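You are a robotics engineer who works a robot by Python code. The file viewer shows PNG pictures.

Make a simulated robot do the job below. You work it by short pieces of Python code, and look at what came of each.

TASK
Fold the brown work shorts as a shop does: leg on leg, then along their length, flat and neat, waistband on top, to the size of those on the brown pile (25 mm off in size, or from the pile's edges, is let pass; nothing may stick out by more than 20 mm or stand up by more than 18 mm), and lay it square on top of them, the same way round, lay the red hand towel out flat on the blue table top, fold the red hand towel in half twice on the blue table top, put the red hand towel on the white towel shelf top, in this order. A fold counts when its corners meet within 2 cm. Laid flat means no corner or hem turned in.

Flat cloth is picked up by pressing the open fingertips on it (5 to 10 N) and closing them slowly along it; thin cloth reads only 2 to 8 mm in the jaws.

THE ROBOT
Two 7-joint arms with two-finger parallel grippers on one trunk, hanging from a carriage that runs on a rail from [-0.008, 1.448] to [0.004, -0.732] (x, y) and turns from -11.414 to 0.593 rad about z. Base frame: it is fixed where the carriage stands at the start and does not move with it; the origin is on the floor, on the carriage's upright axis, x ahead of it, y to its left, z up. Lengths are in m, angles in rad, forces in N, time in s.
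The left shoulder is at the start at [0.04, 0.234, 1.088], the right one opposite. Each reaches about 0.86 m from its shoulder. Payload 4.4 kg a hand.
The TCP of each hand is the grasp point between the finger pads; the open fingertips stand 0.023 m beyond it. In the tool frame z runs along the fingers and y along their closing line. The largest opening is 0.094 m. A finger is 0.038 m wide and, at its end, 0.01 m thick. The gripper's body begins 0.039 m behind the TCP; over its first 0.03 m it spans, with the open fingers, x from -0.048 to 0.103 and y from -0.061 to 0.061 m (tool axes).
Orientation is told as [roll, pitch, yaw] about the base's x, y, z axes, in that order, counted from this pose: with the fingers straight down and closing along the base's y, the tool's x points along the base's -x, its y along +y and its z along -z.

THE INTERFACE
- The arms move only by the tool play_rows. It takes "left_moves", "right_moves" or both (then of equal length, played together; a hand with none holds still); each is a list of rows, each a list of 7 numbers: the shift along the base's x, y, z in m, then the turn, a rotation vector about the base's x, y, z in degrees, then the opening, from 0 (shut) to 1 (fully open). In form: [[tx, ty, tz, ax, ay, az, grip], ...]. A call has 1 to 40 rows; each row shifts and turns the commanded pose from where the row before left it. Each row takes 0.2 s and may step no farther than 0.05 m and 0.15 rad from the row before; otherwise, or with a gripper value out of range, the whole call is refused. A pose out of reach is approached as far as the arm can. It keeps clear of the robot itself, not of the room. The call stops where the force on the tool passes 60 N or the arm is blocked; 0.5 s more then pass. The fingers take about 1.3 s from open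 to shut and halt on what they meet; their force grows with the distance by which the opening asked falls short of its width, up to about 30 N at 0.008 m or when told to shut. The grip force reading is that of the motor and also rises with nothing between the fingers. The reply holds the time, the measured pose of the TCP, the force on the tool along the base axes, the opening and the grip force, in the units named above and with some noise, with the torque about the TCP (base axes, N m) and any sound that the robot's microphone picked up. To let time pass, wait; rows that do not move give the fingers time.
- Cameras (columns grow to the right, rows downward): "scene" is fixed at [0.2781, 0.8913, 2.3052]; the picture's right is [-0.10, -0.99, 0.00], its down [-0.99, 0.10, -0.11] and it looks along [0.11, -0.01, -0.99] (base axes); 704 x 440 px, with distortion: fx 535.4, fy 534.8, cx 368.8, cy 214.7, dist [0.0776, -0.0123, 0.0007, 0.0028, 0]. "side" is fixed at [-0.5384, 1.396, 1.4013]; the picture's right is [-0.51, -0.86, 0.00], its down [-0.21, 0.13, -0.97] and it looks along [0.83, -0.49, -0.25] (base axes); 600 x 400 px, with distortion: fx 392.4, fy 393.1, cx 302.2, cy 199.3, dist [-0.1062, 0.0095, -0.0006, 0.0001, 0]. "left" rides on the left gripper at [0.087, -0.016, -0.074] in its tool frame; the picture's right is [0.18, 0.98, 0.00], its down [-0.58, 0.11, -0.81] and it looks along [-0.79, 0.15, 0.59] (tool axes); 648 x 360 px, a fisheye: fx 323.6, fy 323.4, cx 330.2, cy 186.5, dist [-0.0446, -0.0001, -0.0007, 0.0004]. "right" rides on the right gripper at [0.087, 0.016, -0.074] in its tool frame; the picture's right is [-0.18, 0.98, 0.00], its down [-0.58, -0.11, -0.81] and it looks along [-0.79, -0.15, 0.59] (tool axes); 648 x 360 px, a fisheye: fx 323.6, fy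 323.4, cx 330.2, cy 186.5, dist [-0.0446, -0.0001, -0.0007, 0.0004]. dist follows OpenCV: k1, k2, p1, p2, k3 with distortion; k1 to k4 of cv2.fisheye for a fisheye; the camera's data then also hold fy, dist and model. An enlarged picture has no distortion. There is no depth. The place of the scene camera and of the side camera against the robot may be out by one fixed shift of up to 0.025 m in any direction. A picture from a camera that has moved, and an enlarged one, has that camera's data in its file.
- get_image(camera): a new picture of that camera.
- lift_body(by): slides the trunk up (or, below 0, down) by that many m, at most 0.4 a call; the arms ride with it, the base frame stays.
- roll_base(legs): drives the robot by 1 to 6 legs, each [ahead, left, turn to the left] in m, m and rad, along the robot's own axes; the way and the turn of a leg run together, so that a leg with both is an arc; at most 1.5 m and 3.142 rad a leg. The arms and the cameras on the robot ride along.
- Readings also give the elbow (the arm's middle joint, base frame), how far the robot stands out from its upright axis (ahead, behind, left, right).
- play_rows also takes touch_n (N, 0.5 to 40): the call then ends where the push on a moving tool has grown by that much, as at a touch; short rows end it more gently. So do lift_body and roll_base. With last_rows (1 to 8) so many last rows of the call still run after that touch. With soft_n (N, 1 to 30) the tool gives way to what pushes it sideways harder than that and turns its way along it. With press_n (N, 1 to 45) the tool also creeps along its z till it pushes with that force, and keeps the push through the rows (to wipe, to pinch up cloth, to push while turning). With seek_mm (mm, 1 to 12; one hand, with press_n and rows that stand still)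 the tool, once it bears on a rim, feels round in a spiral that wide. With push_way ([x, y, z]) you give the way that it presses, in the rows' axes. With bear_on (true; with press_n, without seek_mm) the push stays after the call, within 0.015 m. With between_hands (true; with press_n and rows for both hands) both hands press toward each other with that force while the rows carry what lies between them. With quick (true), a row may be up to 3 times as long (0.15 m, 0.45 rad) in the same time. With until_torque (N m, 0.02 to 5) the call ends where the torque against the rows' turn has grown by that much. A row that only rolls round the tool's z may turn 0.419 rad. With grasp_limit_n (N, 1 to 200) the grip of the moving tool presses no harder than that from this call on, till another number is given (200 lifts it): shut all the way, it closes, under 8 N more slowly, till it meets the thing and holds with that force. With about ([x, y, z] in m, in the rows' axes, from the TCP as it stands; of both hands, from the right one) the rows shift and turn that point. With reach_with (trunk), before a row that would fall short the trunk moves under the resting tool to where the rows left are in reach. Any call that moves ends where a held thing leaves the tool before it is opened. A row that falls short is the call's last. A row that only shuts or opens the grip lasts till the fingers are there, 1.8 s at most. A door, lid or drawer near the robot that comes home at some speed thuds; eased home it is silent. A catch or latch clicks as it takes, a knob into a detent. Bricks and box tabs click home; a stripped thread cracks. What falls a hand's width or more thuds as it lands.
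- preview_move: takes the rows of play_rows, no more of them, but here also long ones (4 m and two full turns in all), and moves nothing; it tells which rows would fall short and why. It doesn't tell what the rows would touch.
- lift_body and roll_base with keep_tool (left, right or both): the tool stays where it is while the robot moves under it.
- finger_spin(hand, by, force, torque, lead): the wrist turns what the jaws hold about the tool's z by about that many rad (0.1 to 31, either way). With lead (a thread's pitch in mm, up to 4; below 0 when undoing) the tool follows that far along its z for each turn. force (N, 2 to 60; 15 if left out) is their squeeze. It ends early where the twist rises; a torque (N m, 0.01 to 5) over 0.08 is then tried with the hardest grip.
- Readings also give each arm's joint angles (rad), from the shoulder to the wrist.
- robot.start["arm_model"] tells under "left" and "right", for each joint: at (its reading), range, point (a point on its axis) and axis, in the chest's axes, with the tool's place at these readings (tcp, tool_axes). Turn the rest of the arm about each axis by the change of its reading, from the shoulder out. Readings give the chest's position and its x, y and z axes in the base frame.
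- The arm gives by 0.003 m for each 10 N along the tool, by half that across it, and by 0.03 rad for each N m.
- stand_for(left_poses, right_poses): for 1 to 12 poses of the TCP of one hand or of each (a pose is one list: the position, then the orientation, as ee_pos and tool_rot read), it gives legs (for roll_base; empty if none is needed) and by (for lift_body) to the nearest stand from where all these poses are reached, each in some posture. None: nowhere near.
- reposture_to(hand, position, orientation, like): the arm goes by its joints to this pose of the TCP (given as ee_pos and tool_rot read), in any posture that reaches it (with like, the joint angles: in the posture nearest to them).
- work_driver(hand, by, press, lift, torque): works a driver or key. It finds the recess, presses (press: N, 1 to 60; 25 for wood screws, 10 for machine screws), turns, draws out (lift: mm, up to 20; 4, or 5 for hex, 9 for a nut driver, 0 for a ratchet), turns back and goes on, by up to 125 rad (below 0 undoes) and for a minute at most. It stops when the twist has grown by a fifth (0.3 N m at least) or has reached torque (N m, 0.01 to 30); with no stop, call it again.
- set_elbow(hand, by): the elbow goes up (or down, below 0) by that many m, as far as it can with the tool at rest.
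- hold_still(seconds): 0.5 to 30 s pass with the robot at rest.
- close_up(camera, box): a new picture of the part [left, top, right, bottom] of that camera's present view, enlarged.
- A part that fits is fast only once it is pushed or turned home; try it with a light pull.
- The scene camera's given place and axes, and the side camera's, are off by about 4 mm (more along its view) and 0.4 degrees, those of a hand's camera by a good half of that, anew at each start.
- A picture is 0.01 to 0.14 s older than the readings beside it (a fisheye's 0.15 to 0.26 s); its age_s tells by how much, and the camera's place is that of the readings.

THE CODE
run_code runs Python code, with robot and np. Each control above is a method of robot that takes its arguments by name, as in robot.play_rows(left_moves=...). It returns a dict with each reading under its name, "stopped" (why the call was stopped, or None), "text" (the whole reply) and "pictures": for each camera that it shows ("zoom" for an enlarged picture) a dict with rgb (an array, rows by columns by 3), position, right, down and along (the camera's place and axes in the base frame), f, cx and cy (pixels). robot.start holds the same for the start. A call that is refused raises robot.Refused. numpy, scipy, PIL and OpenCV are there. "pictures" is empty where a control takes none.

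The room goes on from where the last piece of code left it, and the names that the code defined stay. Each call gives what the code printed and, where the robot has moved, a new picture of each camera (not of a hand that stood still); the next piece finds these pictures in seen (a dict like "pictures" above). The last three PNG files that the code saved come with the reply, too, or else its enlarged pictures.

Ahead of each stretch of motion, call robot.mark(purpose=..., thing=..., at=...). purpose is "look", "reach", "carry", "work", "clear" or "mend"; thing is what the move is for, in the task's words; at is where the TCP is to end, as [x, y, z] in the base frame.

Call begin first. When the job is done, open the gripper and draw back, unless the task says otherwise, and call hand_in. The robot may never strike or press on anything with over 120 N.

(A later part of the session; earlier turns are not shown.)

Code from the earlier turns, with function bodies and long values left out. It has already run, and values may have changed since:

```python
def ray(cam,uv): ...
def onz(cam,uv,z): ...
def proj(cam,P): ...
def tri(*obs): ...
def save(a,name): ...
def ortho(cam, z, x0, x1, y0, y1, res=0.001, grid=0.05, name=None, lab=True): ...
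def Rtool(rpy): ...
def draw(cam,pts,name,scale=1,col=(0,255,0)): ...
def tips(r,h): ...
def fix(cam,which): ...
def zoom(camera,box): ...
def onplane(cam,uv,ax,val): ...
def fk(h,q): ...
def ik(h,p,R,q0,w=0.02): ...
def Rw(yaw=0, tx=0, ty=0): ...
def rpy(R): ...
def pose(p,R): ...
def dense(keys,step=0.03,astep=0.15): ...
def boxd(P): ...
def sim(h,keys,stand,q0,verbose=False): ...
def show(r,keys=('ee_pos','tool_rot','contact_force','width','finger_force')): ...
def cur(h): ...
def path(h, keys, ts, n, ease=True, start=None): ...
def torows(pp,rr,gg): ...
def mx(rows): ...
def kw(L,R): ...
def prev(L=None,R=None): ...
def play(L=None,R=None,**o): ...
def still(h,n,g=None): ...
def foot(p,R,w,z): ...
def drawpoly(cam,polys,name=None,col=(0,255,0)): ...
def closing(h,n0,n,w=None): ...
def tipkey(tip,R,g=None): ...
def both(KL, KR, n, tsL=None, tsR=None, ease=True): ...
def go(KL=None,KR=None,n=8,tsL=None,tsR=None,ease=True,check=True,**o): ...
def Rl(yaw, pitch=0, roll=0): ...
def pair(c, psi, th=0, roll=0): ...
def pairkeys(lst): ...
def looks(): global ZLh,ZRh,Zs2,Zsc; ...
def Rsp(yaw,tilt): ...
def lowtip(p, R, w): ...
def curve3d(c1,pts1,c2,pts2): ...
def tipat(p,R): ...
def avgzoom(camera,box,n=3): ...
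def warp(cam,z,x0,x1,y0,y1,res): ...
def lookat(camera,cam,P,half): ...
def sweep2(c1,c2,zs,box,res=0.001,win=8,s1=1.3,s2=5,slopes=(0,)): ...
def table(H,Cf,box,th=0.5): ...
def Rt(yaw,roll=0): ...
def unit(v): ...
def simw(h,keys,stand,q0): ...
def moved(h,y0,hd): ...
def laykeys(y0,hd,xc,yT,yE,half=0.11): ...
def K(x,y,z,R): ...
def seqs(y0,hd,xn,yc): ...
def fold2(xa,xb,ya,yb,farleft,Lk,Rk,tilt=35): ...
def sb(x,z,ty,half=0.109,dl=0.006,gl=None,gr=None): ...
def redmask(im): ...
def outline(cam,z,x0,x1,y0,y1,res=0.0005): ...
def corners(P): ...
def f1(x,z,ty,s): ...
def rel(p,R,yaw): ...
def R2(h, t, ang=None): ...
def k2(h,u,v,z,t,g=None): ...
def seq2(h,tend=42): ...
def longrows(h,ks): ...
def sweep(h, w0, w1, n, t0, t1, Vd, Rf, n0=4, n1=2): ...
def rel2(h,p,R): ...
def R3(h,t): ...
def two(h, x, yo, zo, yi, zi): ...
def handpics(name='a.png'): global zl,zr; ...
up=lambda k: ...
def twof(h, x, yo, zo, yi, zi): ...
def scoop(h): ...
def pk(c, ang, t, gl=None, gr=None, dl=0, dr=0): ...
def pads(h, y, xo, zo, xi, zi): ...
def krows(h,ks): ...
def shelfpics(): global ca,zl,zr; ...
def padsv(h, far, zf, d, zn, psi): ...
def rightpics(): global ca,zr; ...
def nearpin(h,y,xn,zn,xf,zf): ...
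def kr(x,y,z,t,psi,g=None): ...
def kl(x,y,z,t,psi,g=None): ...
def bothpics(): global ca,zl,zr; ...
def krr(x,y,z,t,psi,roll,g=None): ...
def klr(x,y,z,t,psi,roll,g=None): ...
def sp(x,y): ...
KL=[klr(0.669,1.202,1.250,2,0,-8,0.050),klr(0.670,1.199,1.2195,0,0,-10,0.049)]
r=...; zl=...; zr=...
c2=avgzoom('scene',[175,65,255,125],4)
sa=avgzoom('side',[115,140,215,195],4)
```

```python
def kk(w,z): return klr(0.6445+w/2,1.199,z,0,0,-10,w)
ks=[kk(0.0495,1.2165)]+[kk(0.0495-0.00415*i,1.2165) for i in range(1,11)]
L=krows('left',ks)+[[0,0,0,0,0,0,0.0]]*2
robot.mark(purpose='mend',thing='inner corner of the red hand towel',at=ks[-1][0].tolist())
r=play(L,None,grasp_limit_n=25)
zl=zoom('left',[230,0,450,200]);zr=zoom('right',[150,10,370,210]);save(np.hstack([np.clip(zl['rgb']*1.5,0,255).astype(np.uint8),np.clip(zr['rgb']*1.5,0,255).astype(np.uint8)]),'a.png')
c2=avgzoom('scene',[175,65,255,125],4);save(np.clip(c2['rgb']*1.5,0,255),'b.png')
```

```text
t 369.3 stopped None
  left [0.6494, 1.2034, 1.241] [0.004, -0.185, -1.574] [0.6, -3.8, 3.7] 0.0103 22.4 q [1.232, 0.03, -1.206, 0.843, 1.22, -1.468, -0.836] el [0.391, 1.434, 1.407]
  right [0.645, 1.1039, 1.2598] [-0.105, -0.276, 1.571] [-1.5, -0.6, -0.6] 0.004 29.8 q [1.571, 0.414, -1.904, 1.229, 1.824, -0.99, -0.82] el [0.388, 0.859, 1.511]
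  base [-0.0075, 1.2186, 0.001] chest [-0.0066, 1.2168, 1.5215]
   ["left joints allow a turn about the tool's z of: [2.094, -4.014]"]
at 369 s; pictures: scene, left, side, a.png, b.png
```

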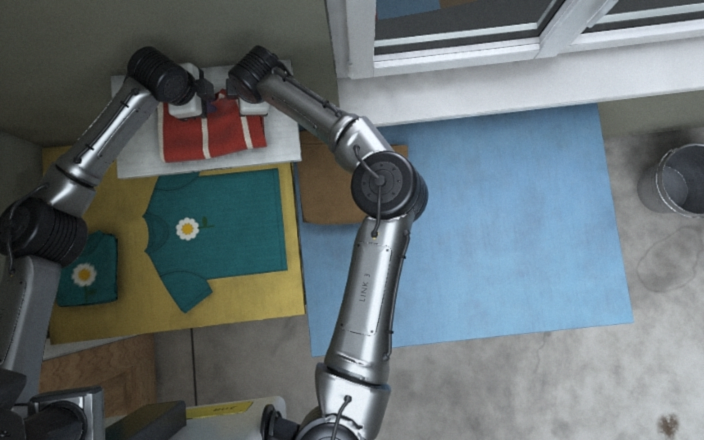

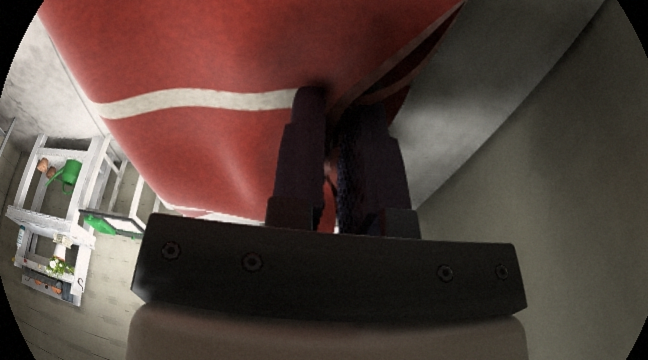

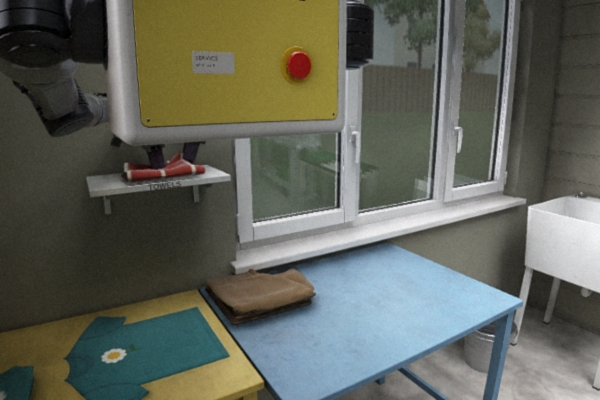

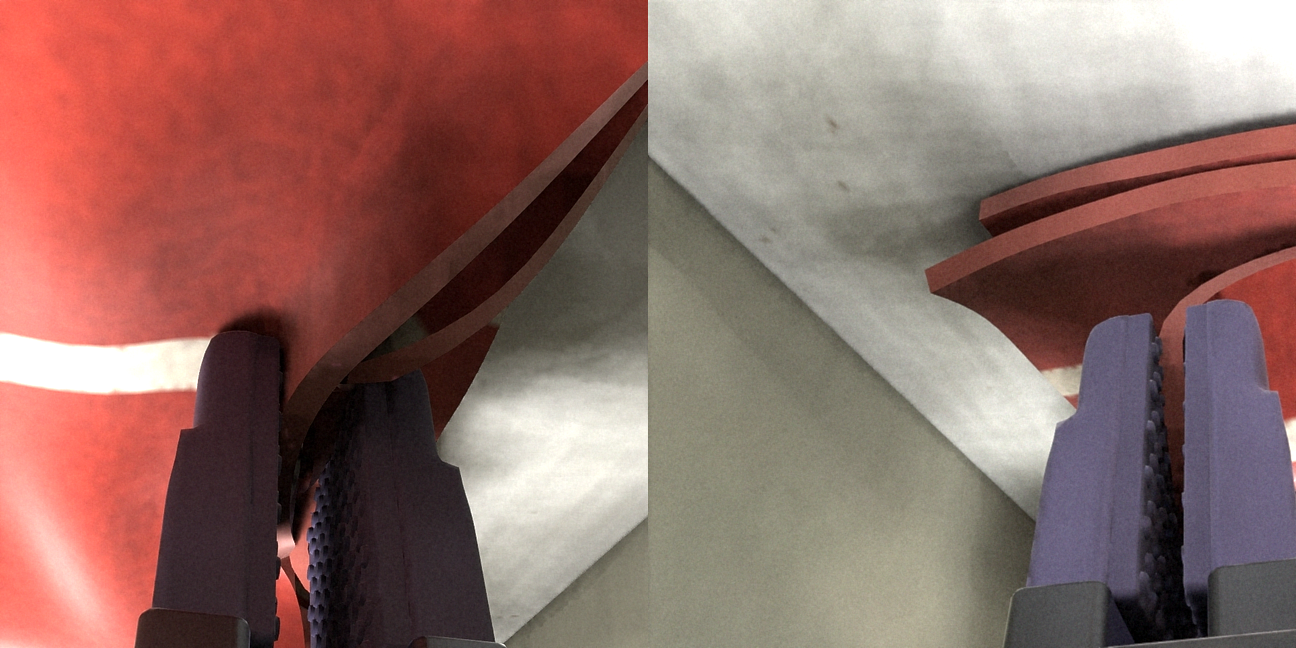

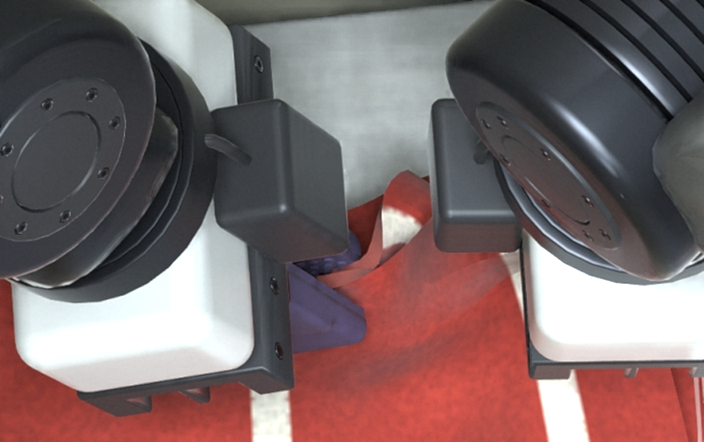

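```python
KL=[klr(0.644,1.200,1.243,3,0,-10),klr(0.625,1.201,1.272,9,0,-10),klr(0.603,1.202,1.291,14,0,-10)]
KR=[krr(0.638,1.110,1.254,8,0,16),krr(0.617,1.110,1.276,12,0,15),krr(0.594,1.110,1.290,15,0,14)]
robot.mark(purpose='mend',thing='inner corner of the red hand towel',at=KL[-1][0].tolist())
r=go(KL,KR,n=11,tsL=[0.32,0.68,1])
bothpics()
sa=avgzoom('side',[115,135,215,195],4);save(np.clip(sa['rgb']*1.3,0,255),'c.png')
```

```text
t 372.0 stopped None
  left [0.5964, 1.2066, 1.3105] [0.236, -0.166, -1.569] [0.6, -2.9, 0.4] 0.0067 24.4 q [1.253, 0.227, -1.244, 1.422, 1.084, -1.51, -0.45] el [0.389, 1.507, 1.414]
  right [0.5873, 1.1047, 1.3119] [-0.262, -0.248, 1.574] [0.4, -2.0, 0.9] 0.004 29.6 q [1.752, 0.543, -1.998, 1.651, 1.569, -0.892, -0.421] el [0.366, 0.814, 1.569]
  base [-0.0075, 1.2186, 0.001] chest [-0.0068, 1.2169, 1.521]
   ["left joints allow a turn about the tool's z of: [2.618, -4.189]", "right joints allow a turn about the tool's z of: [2.618, -2.443]"]
at 372 s; pictures: scene, right, left, side, a.png, b.png, c.png
```

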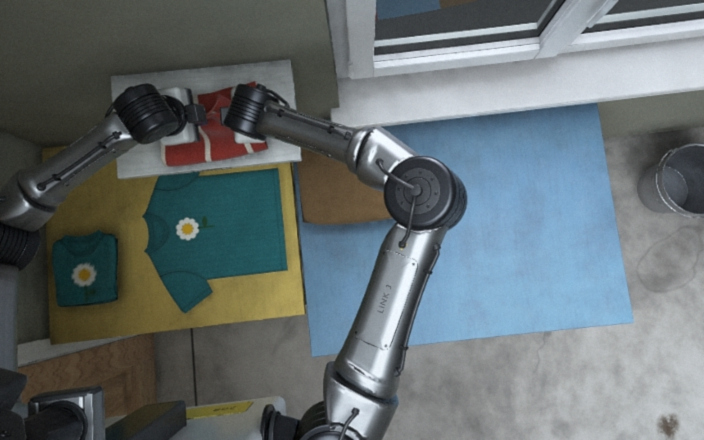

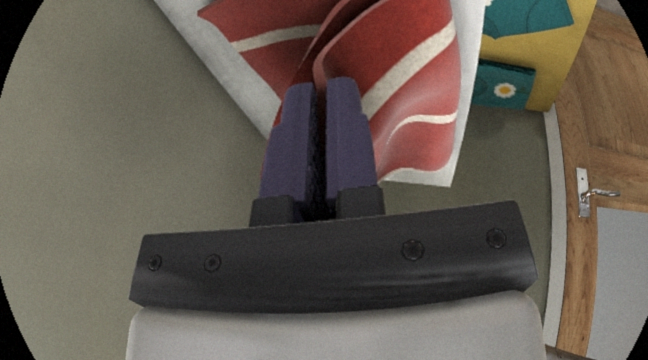

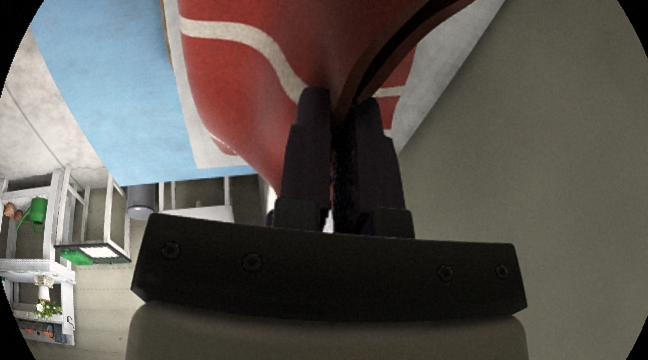

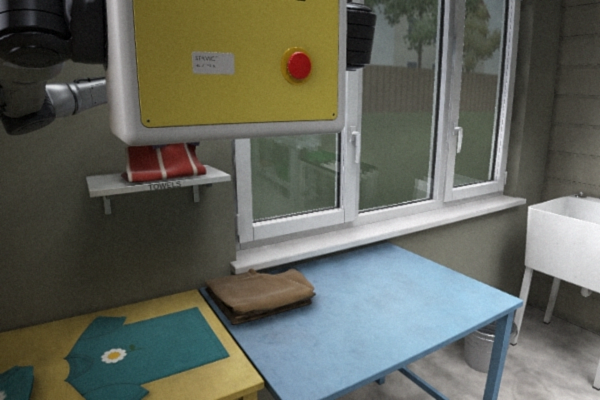

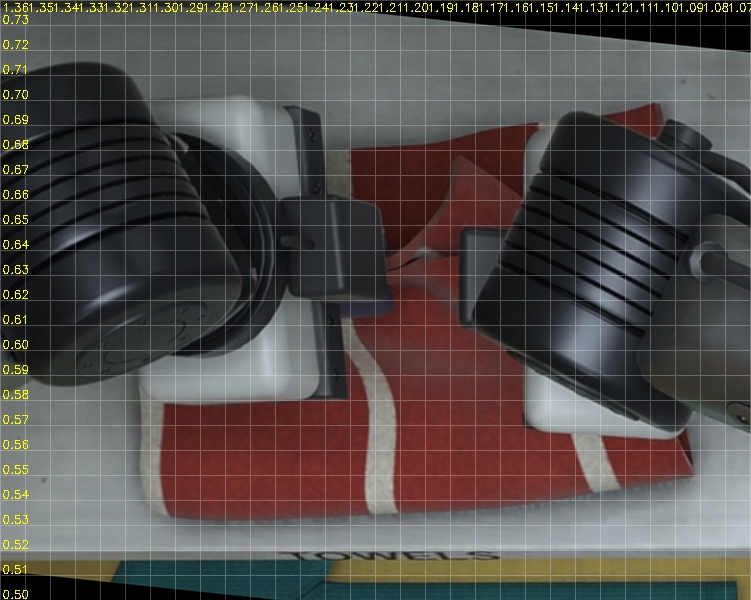

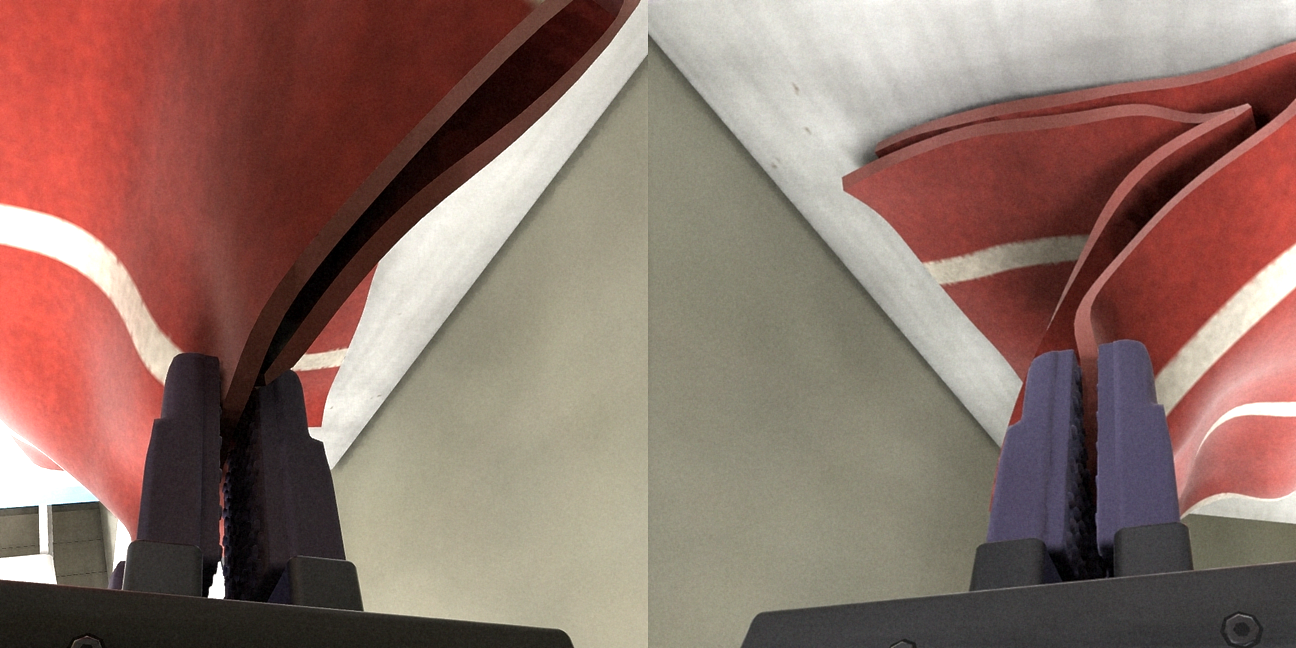

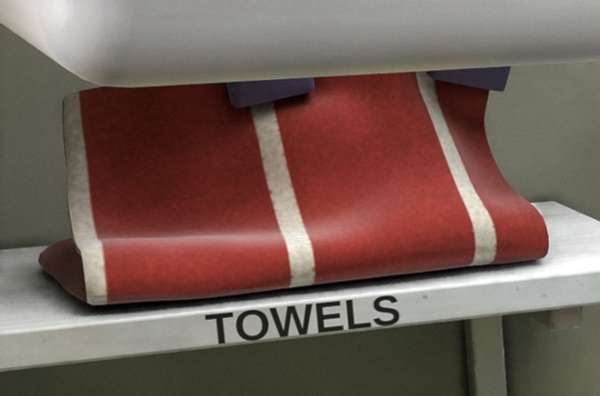

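```python
KL=[klr(0.629,1.192,1.284,12,-3,-12),klr(0.650,1.180,1.264,8,-7,-15)]
KR=[krr(0.610,1.101,1.286,14,-3,15),krr(0.624,1.093,1.276,13,-6,16)]
robot.mark(purpose='mend',thing='inner corner of the red hand towel',at=KL[-1][0].tolist())
r=go(KL,KR,n=8,tsL=[0.5,1])
bothpics()
z2=zoom('right',[170,0,350,180]);c2=avgzoom('scene',[185,65,275,125],4)
save(np.hstack([np.clip(z2['rgb']*1.6,0,255).astype(np.uint8),np.pad(np.clip(c2['rgb']*1.4,0,255).astype(np.uint8),((0,648-c2['rgb'].shape[0]),(0,0),(0,0)))]),'c.png')
```

```text
t 374.2 stopped None
  left [0.6466, 1.1851, 1.2865] [0.176, -0.265, -1.696] [-1.3, -1.5, 0.7] 0.0067 23.7 q [1.25, 0.099, -1.194, 1.061, 1.194, -1.388, -0.805] el [0.393, 1.46, 1.413]
  right [0.6192, 1.087, 1.2976] [-0.197, -0.276, 1.464] [-0.9, -2.1, 0.0] 0.004 30.2 q [1.689, 0.529, -1.962, 1.491, 1.667, -0.915, -0.496] el [0.371, 0.819, 1.549]
  base [-0.0075, 1.2186, 0.001] chest [-0.0068, 1.2168, 1.521]
   ["left joints allow a turn about the tool's z of: [2.094, -4.363]", "right joints allow a turn about the tool's z of: [3.665, -2.443]"]
at 374 s; pictures: scene, right, left, side, a.png, b.png, c.png
```

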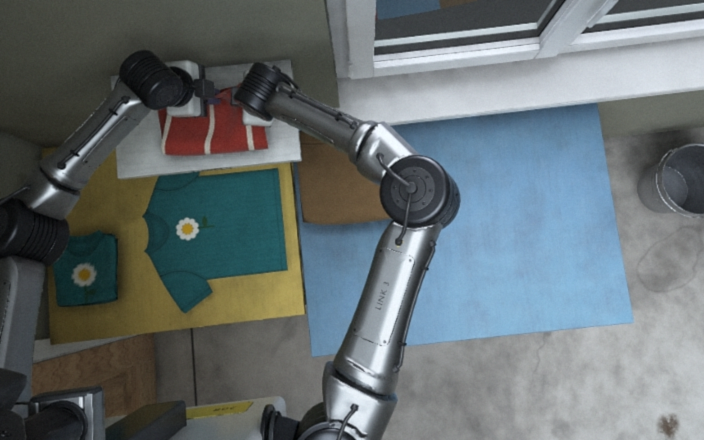

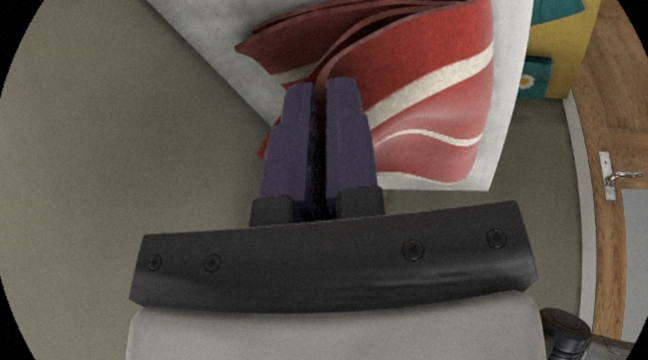

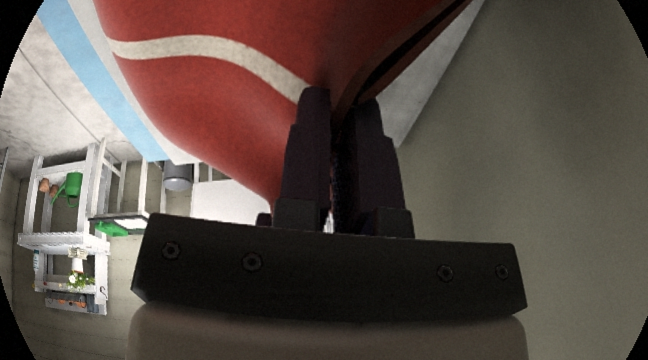

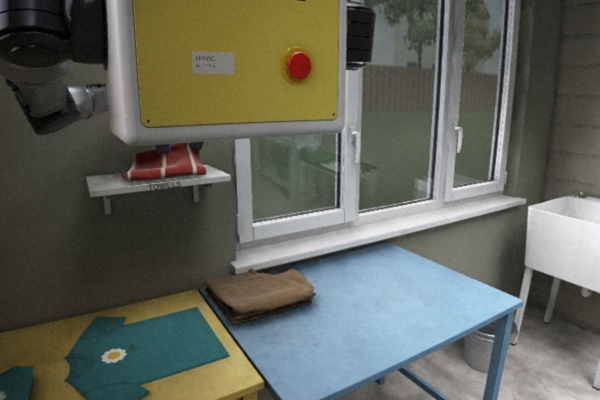

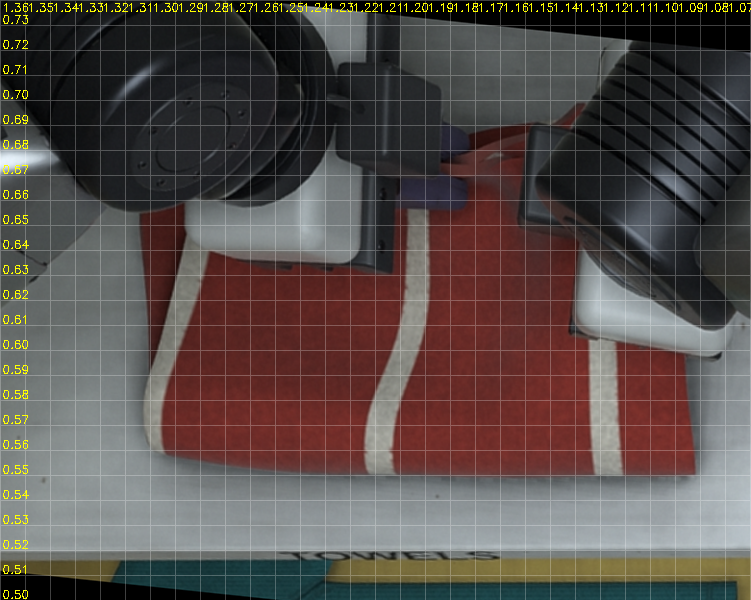

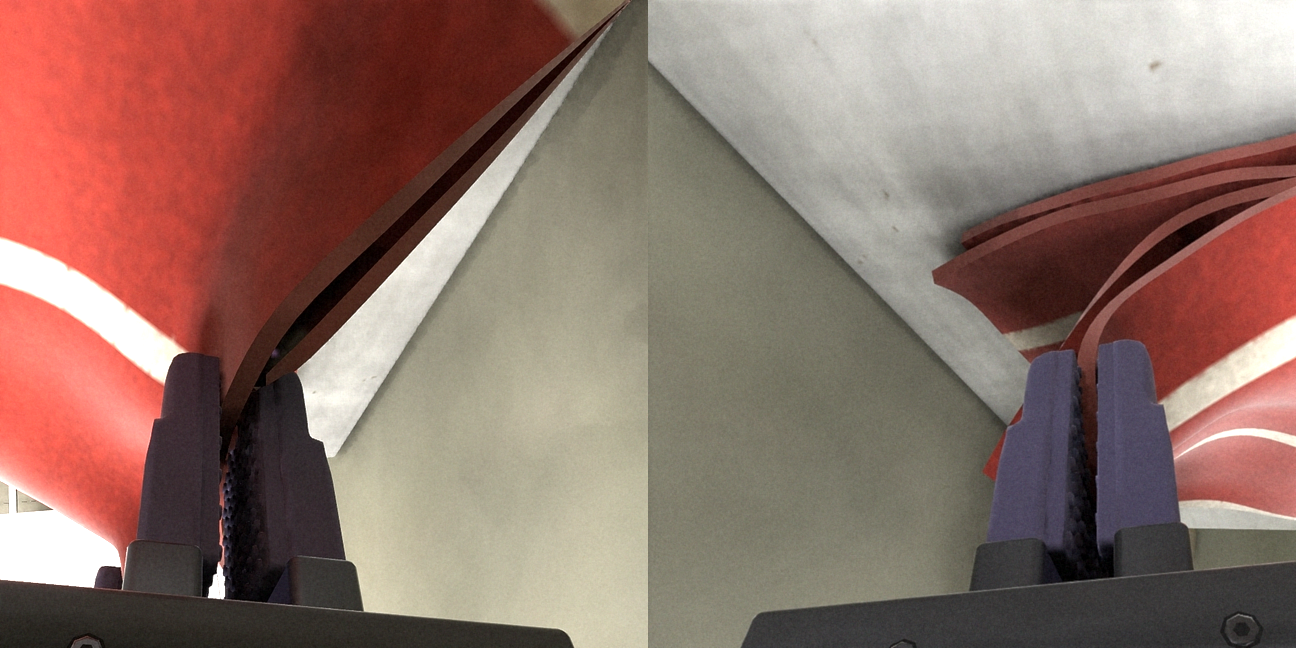

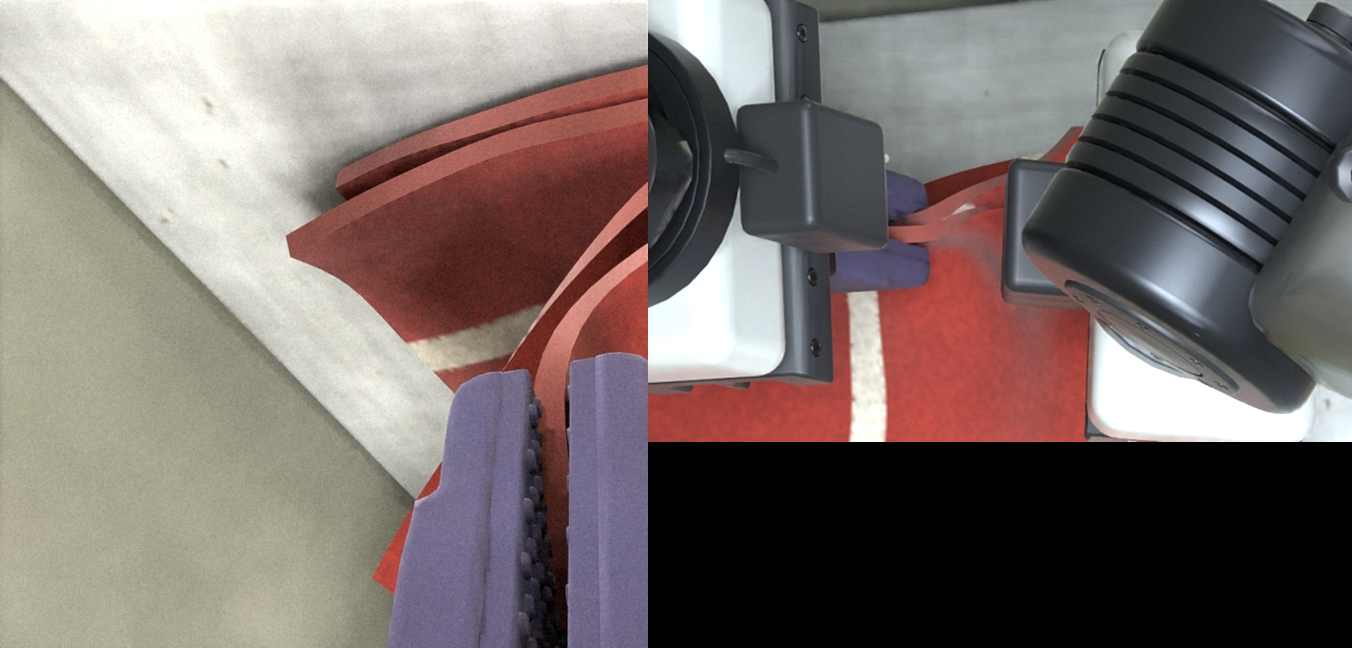

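```python
z1=zoom('left',[310,40,410,140]);z3=zoom('left',[370,0,500,80])
save(np.hstack([np.clip(z1['rgb'].astype(float)*3,0,255).astype(np.uint8),np.clip(z3['rgb'].astype(float)*2.2,0,255).astype(np.uint8)]),'a.png')
c2=avgzoom('scene',[200,80,250,112],6);save(np.clip(c2['rgb']*1.6,0,255),'b.png')
print('L3 corner on planes',[onplane(z2,(373,577),0,x).round(3) for x in(0.645,0.655,0.665)])
print('L2',onz(z2,(289,247),1.212),'L1',onz(z2,(338,186),1.203))
```

```text
L3 corner on planes [array([0.645, 1.079, 1.296]), array([0.655, 1.092, 1.29 ]), array([0.665, 1.105, 1.283])]
L2 [0.6978 1.098  1.212 ] L1 [0.6856 1.094  1.203 ]
at 374 s; pictures: a.png, b.png
```

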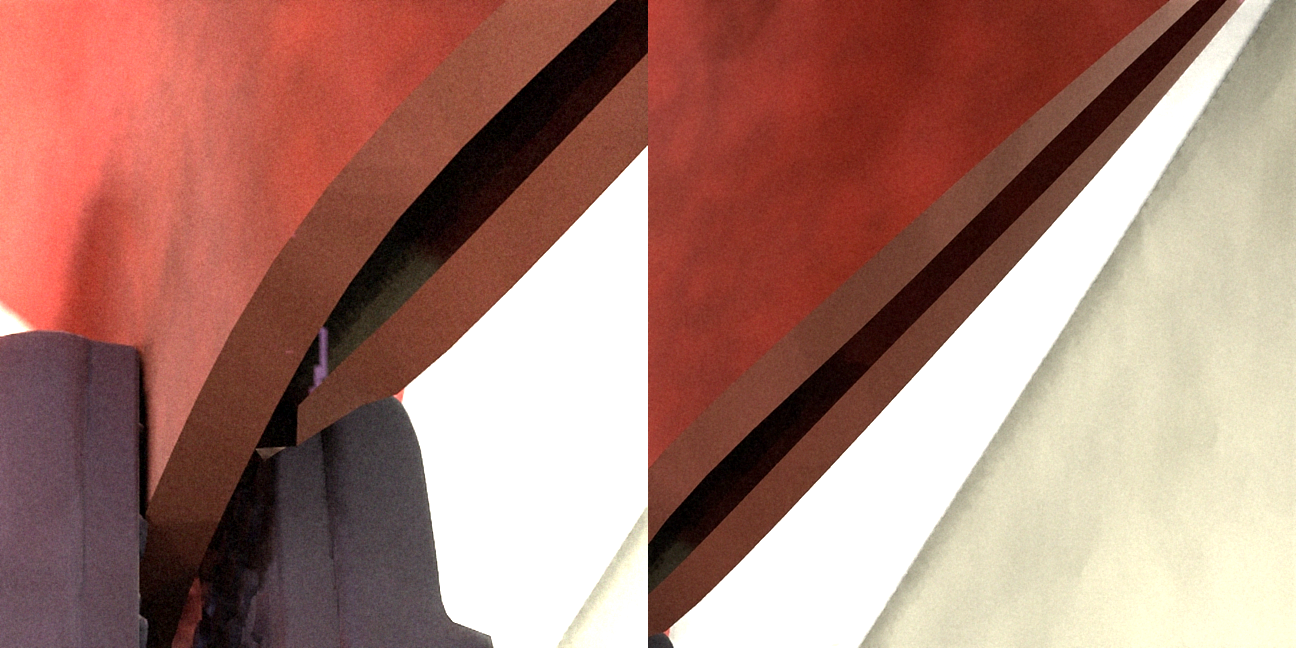

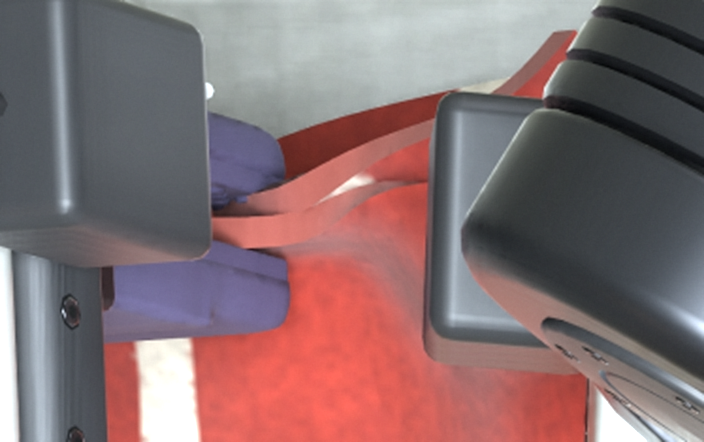

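```python
for h in('left','right'):
    p,R,g=cur(h);print(h,p,p+R[:,2]*0.023,R.round(3).tolist(),g)
ca=avgzoom('scene',[130,70,290,180],3);save(ca['rgb'],'a.png')
il=robot.get_image(camera='left')['pictures']['left'];ir=robot.get_image(camera='right')['pictures']['right']
save(np.vstack([np.clip(il['rgb']*1.4,0,255).astype(np.uint8),np.clip(ir['rgb']*1.2,0,255).astype(np.uint8)]),'c.png')
zl=zoom('left',[220,0,520,200]);zr=zoom('right',[130,0,430,200]);save(np.hstack([np.clip(zl['rgb']*1.5,0,255).astype(np.uint8),np.clip(zr['rgb']*1.3,0,255).astype(np.uint8)]),'b.png')
```

```text
left [0.6466 1.1851 1.2865] [0.6499 1.1787 1.2646] [[0.121, 0.983, 0.142], [0.958, -0.077, -0.278], [-0.262, 0.169, -0.95]] 0.0
right [0.6192 1.087  1.2976] [0.6243 1.0926 1.2759] [[-0.103, -0.969, 0.223], [-0.957, 0.158, 0.245], [-0.273, -0.188, -0.944]] 0.0
at 374 s; pictures: a.png, c.png, b.png
```

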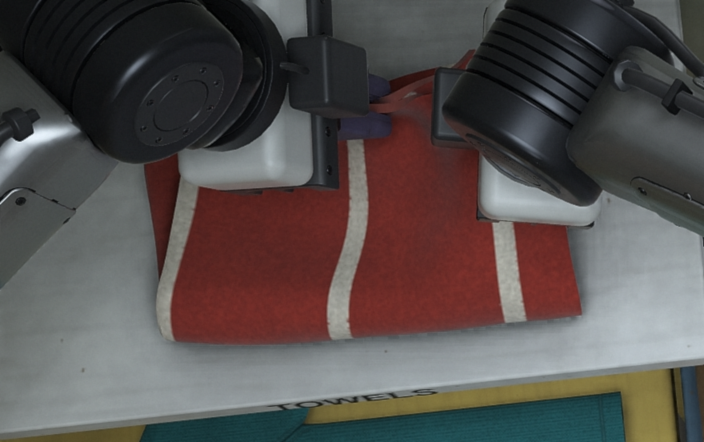

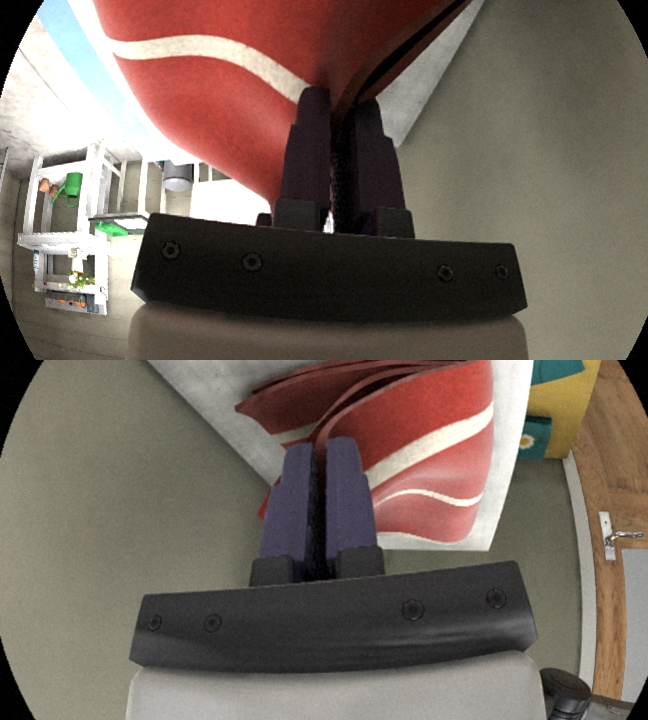

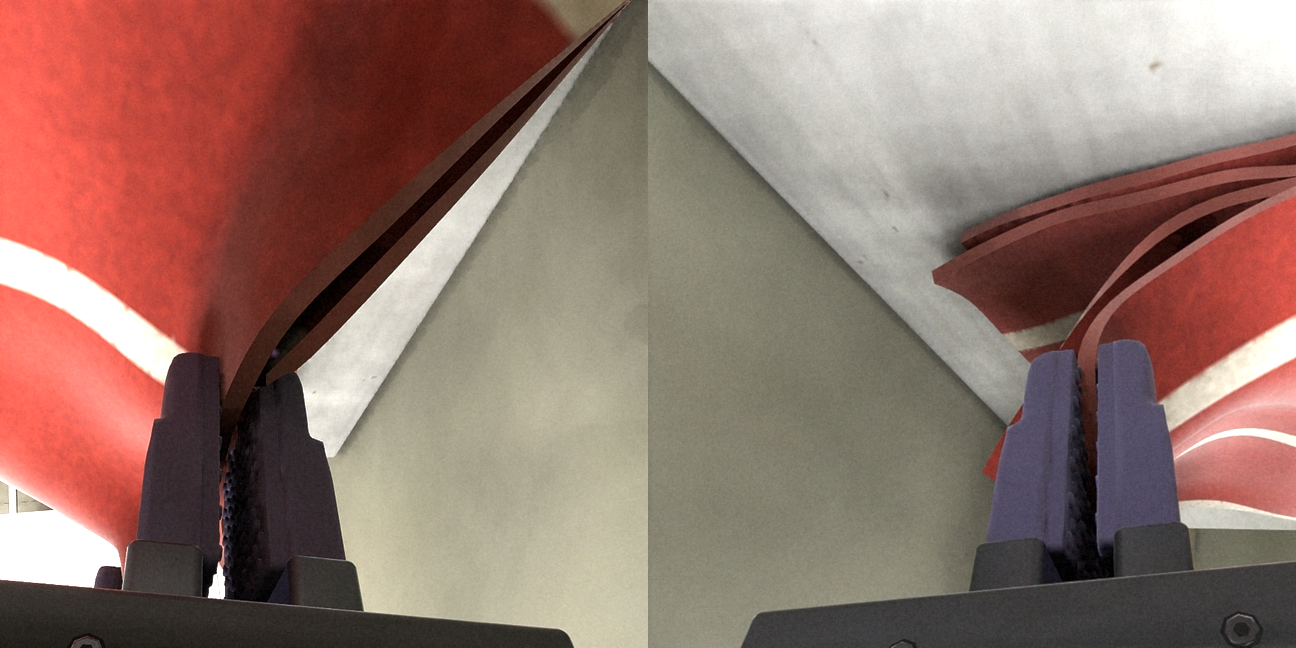

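```python
robot.mark(purpose='mend',thing='red hand towel',at=[0.648,1.105,1.258])
r=go([klr(0.651,1.184,1.240,8,-5,-13)],[krr(0.645,1.103,1.247,13,-4,16)],n=8,tsL=[1],tsR=[1])
bothpics()
```

```text
t 376.3 stopped None
  left [0.6487, 1.1899, 1.2614] [0.161, -0.22, -1.663] [1.1, -2.2, 1.7] 0.0067 23.5 q [1.23, 0.082, -1.222, 1.012, 1.161, -1.381, -0.798] el [0.391, 1.453, 1.407]
  right [0.6399, 1.097, 1.2683] [-0.206, -0.283, 1.492] [-1.3, -0.7, 1.4] 0.004 29.9 q [1.625, 0.464, -1.965, 1.365, 1.691, -0.871, -0.59] el [0.382, 0.841, 1.529]
  base [-0.0075, 1.2186, 0.001] chest [-0.0068, 1.2169, 1.5222]
   ["left joints allow a turn about the tool's z of: [2.269, -4.363]", "right joints allow a turn about the tool's z of: [2.618, -2.269]"]
at 376 s; pictures: scene, right, left, side, a.png, b.png
```

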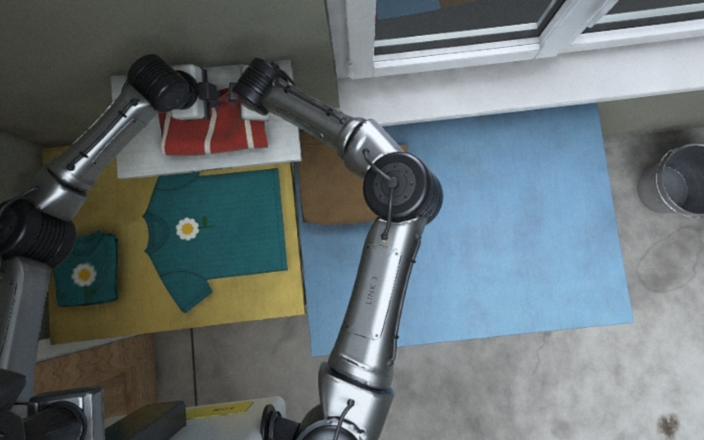

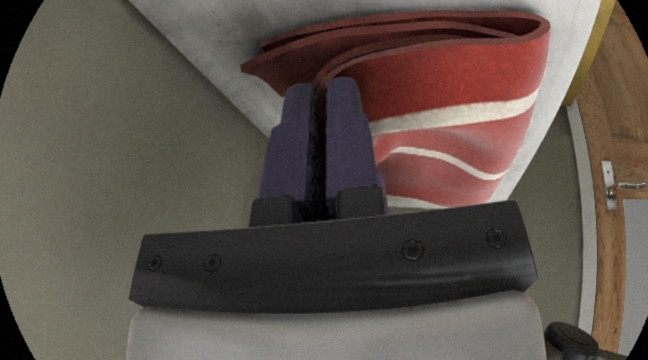

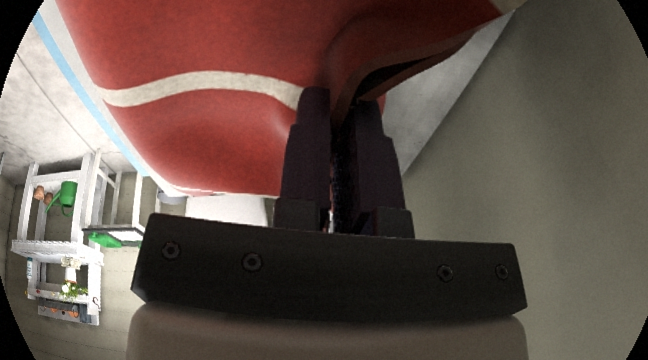

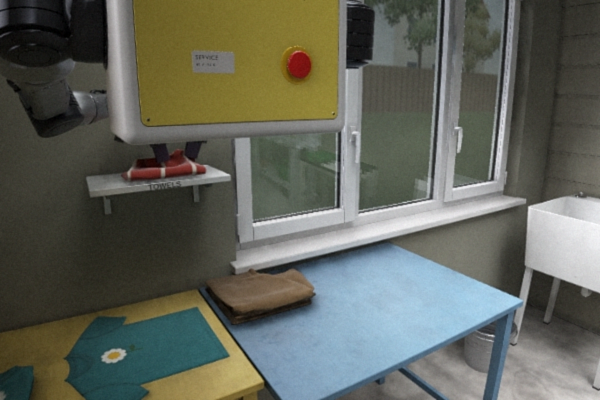

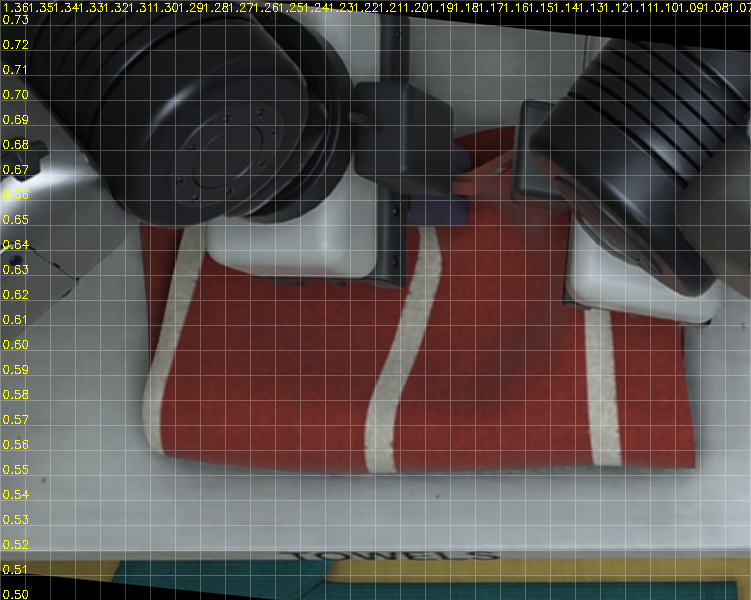

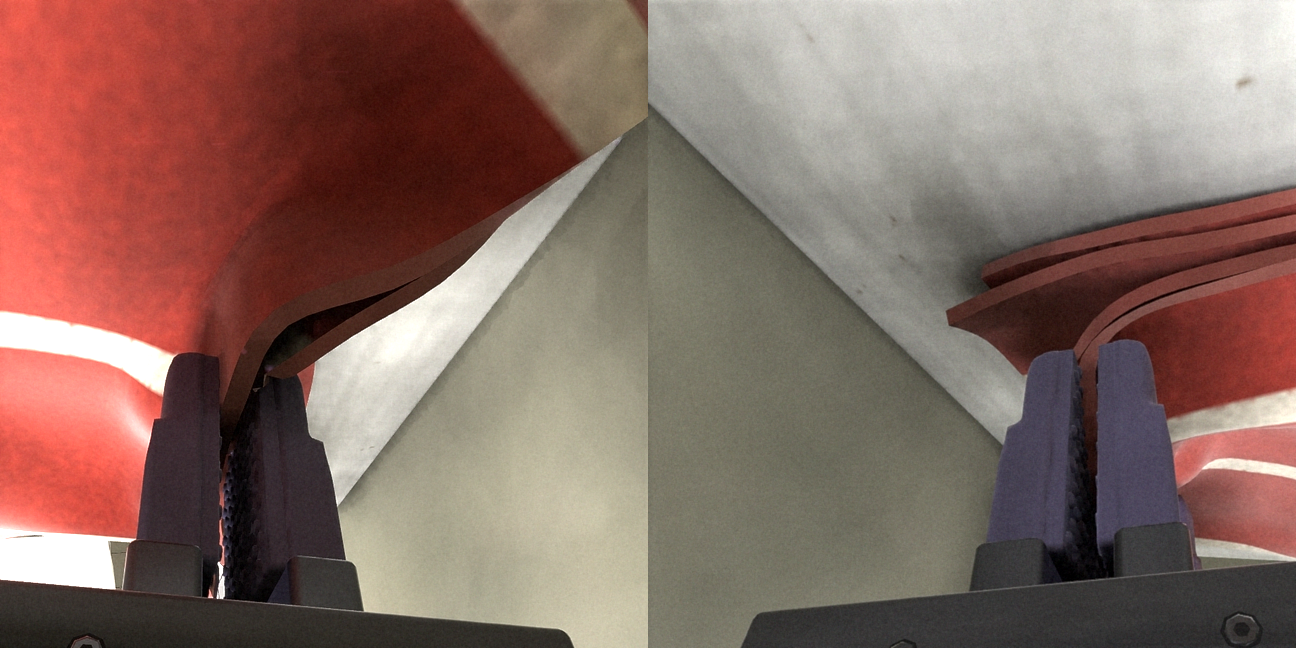

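```python
cs=avgzoom('side',[115,135,215,195],4);save(np.clip(cs['rgb']*1.3,0,255),'a.png')
zr2=avgzoom('right',[230,30,370,170],2);save(np.clip(zr2['rgb']*1.4,0,255),'b.png')
cb=avgzoom('scene',[200,75,270,120],4);save(np.clip(cb['rgb']*1.4,0,255),'c.png')
```

```text
at 376 s; pictures: a.png, b.png, c.png
```

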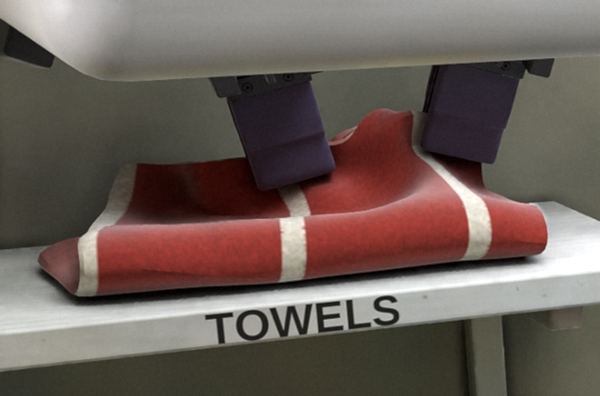

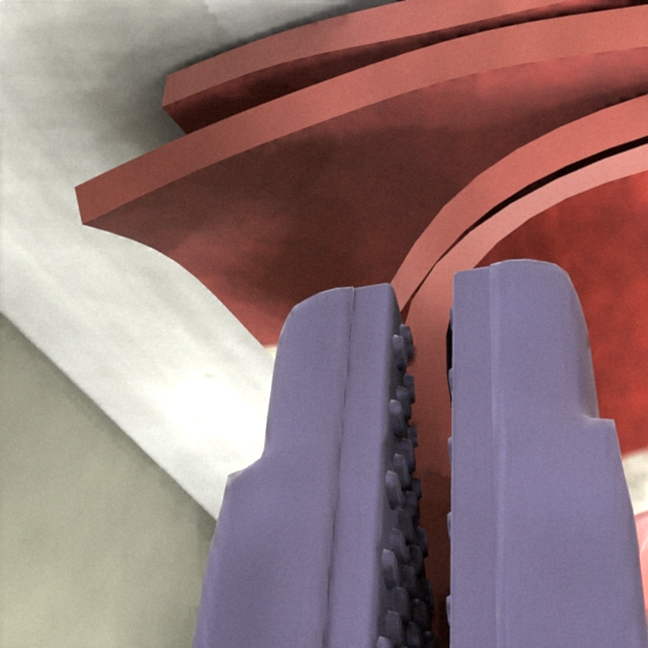

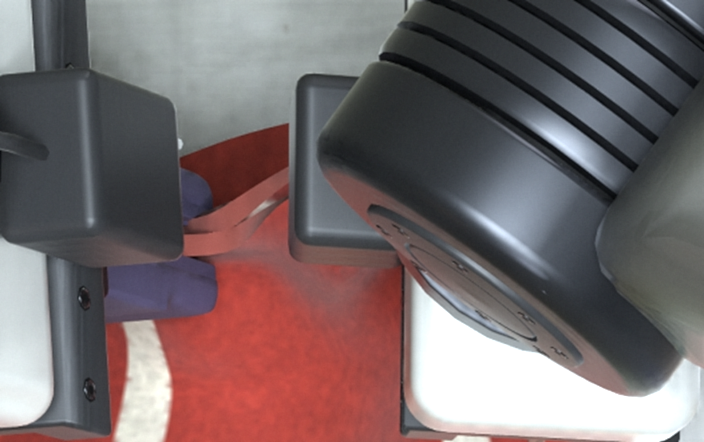

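```python
print(zr2['position'])
for P in [(0.675,1.112,1.27),(0.665,1.112,1.27),(0.67,1.12,1.265),(0.665,1.12,1.27),(0.66,1.11,1.25),(0.68,1.11,1.24),(0.67,1.11,1.24)]:
    print(P,proj(zr2,P).round(),proj(cs,P).round(),proj(cb,P).round())
# hem points of L3 in right zoom, assuming y planes
for uv in [(640,108),(520,165),(450,225),(402,290)]:
    print(uv,[onplane(zr2,uv,1,y).round(3) if False else (zr2['position']+ray(zr2,uv)[0]*((y-zr2['position'][1])/ray(zr2,uv)[0][1])).round(3) for y in (1.09,1.10,1.11)])
for uv in [(170,100),(82,210)]:
    print('low',uv,[(zr2['position']+ray(zr2,uv)[0]*((y-zr2['position'][1])/ray(zr2,uv)[0][1])).round(3) for y in (1.09,1.10)])
print(tri((cs,(383,110)),(cb,(270,200))))
```

```text
[0.6005 0.9973 1.3104]
(0.675, 1.112, 1.27) [[198. 696.]] [[413.  93.]] [[419.  69.]]
(0.665, 1.112, 1.27) [[280. 699.]] [[418.  95.]] [[423. 116.]]
(0.67, 1.12, 1.265) [[279. 681.]] [[401. 104.]] [[388. 105.]]
(0.665, 1.12, 1.27) [[311. 723.]] [[403.  96.]] [[384. 120.]]
(0.66, 1.11, 1.25) [[347. 520.]] [[427. 133.]] [[457. 171.]]
(0.68, 1.11, 1.24) [[205. 446.]] [[419. 147.]] [[460.  96.]]
(0.67, 1.11, 1.24) [[282. 443.]] [[423. 150.]] [[464. 141.]]
(640, 108) [array([0.627, 1.09 , 1.218]), array([0.63 , 1.1  , 1.208]), array([0.633, 1.11 , 1.198])]
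(520, 165) [array([0.638, 1.09 , 1.223]), array([0.642, 1.1  , 1.214]), array([0.647, 1.11 , 1.205])]
(450, 225) [array([0.645, 1.09 , 1.229]), array([0.649, 1.1  , 1.221]), array([0.654, 1.11 , 1.212])]
(402, 290) [array([0.648, 1.09 , 1.236]), array([0.653, 1.1  , 1.229]), array([0.659, 1.11 , 1.221])]
low (170, 100) [array([0.68 , 1.09 , 1.209]), array([0.689, 1.1  , 1.198])]
low (82, 210) [array([0.688, 1.09 , 1.222]), array([0.698, 1.1  , 1.213])]
(array([0.6498, 1.1396, 1.2668]), [0.0056, 0.0056])
at 376 s; pictures: none, as the robot has not moved
```

```python
robot.mark(purpose='mend',thing='red hand towel',at=[0.647,1.101,1.246])
r=go([klr(0.652,1.188,1.221,8,-3,-10)],[krr(0.653,1.107,1.225,13,-3,16)],n=7,tsL=[1],tsR=[1])
bothpics()
cs=avgzoom('side',[115,135,215,195],4);save(np.clip(cs['rgb']*1.3,0,255),'c.png')
```

```text
t 378.4 stopped None
  left [0.6488, 1.1926, 1.245] [0.15, -0.175, -1.627] [2.7, -2.3, 6.6] 0.0067 24.4 q [1.22, 0.068, -1.244, 0.984, 1.129, -1.384, -0.766] el [0.389, 1.447, 1.402]
  right [0.648, 1.1019, 1.2473] [-0.213, -0.272, 1.517] [-1.2, -2.6, 1.0] 0.004 30.0 q [1.58, 0.431, -1.96, 1.3, 1.682, -0.857, -0.637] el [0.386, 0.853, 1.513]
  base [-0.0075, 1.2186, 0.001] chest [-0.0065, 1.2169, 1.5222]
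   ["left joints allow a turn about the tool's z of: [2.269, -2.618]", "right joints allow a turn about the tool's z of: [2.443, -2.269]"]
at 378 s; pictures: scene, right, left, side, a.png, b.png, c.png
```

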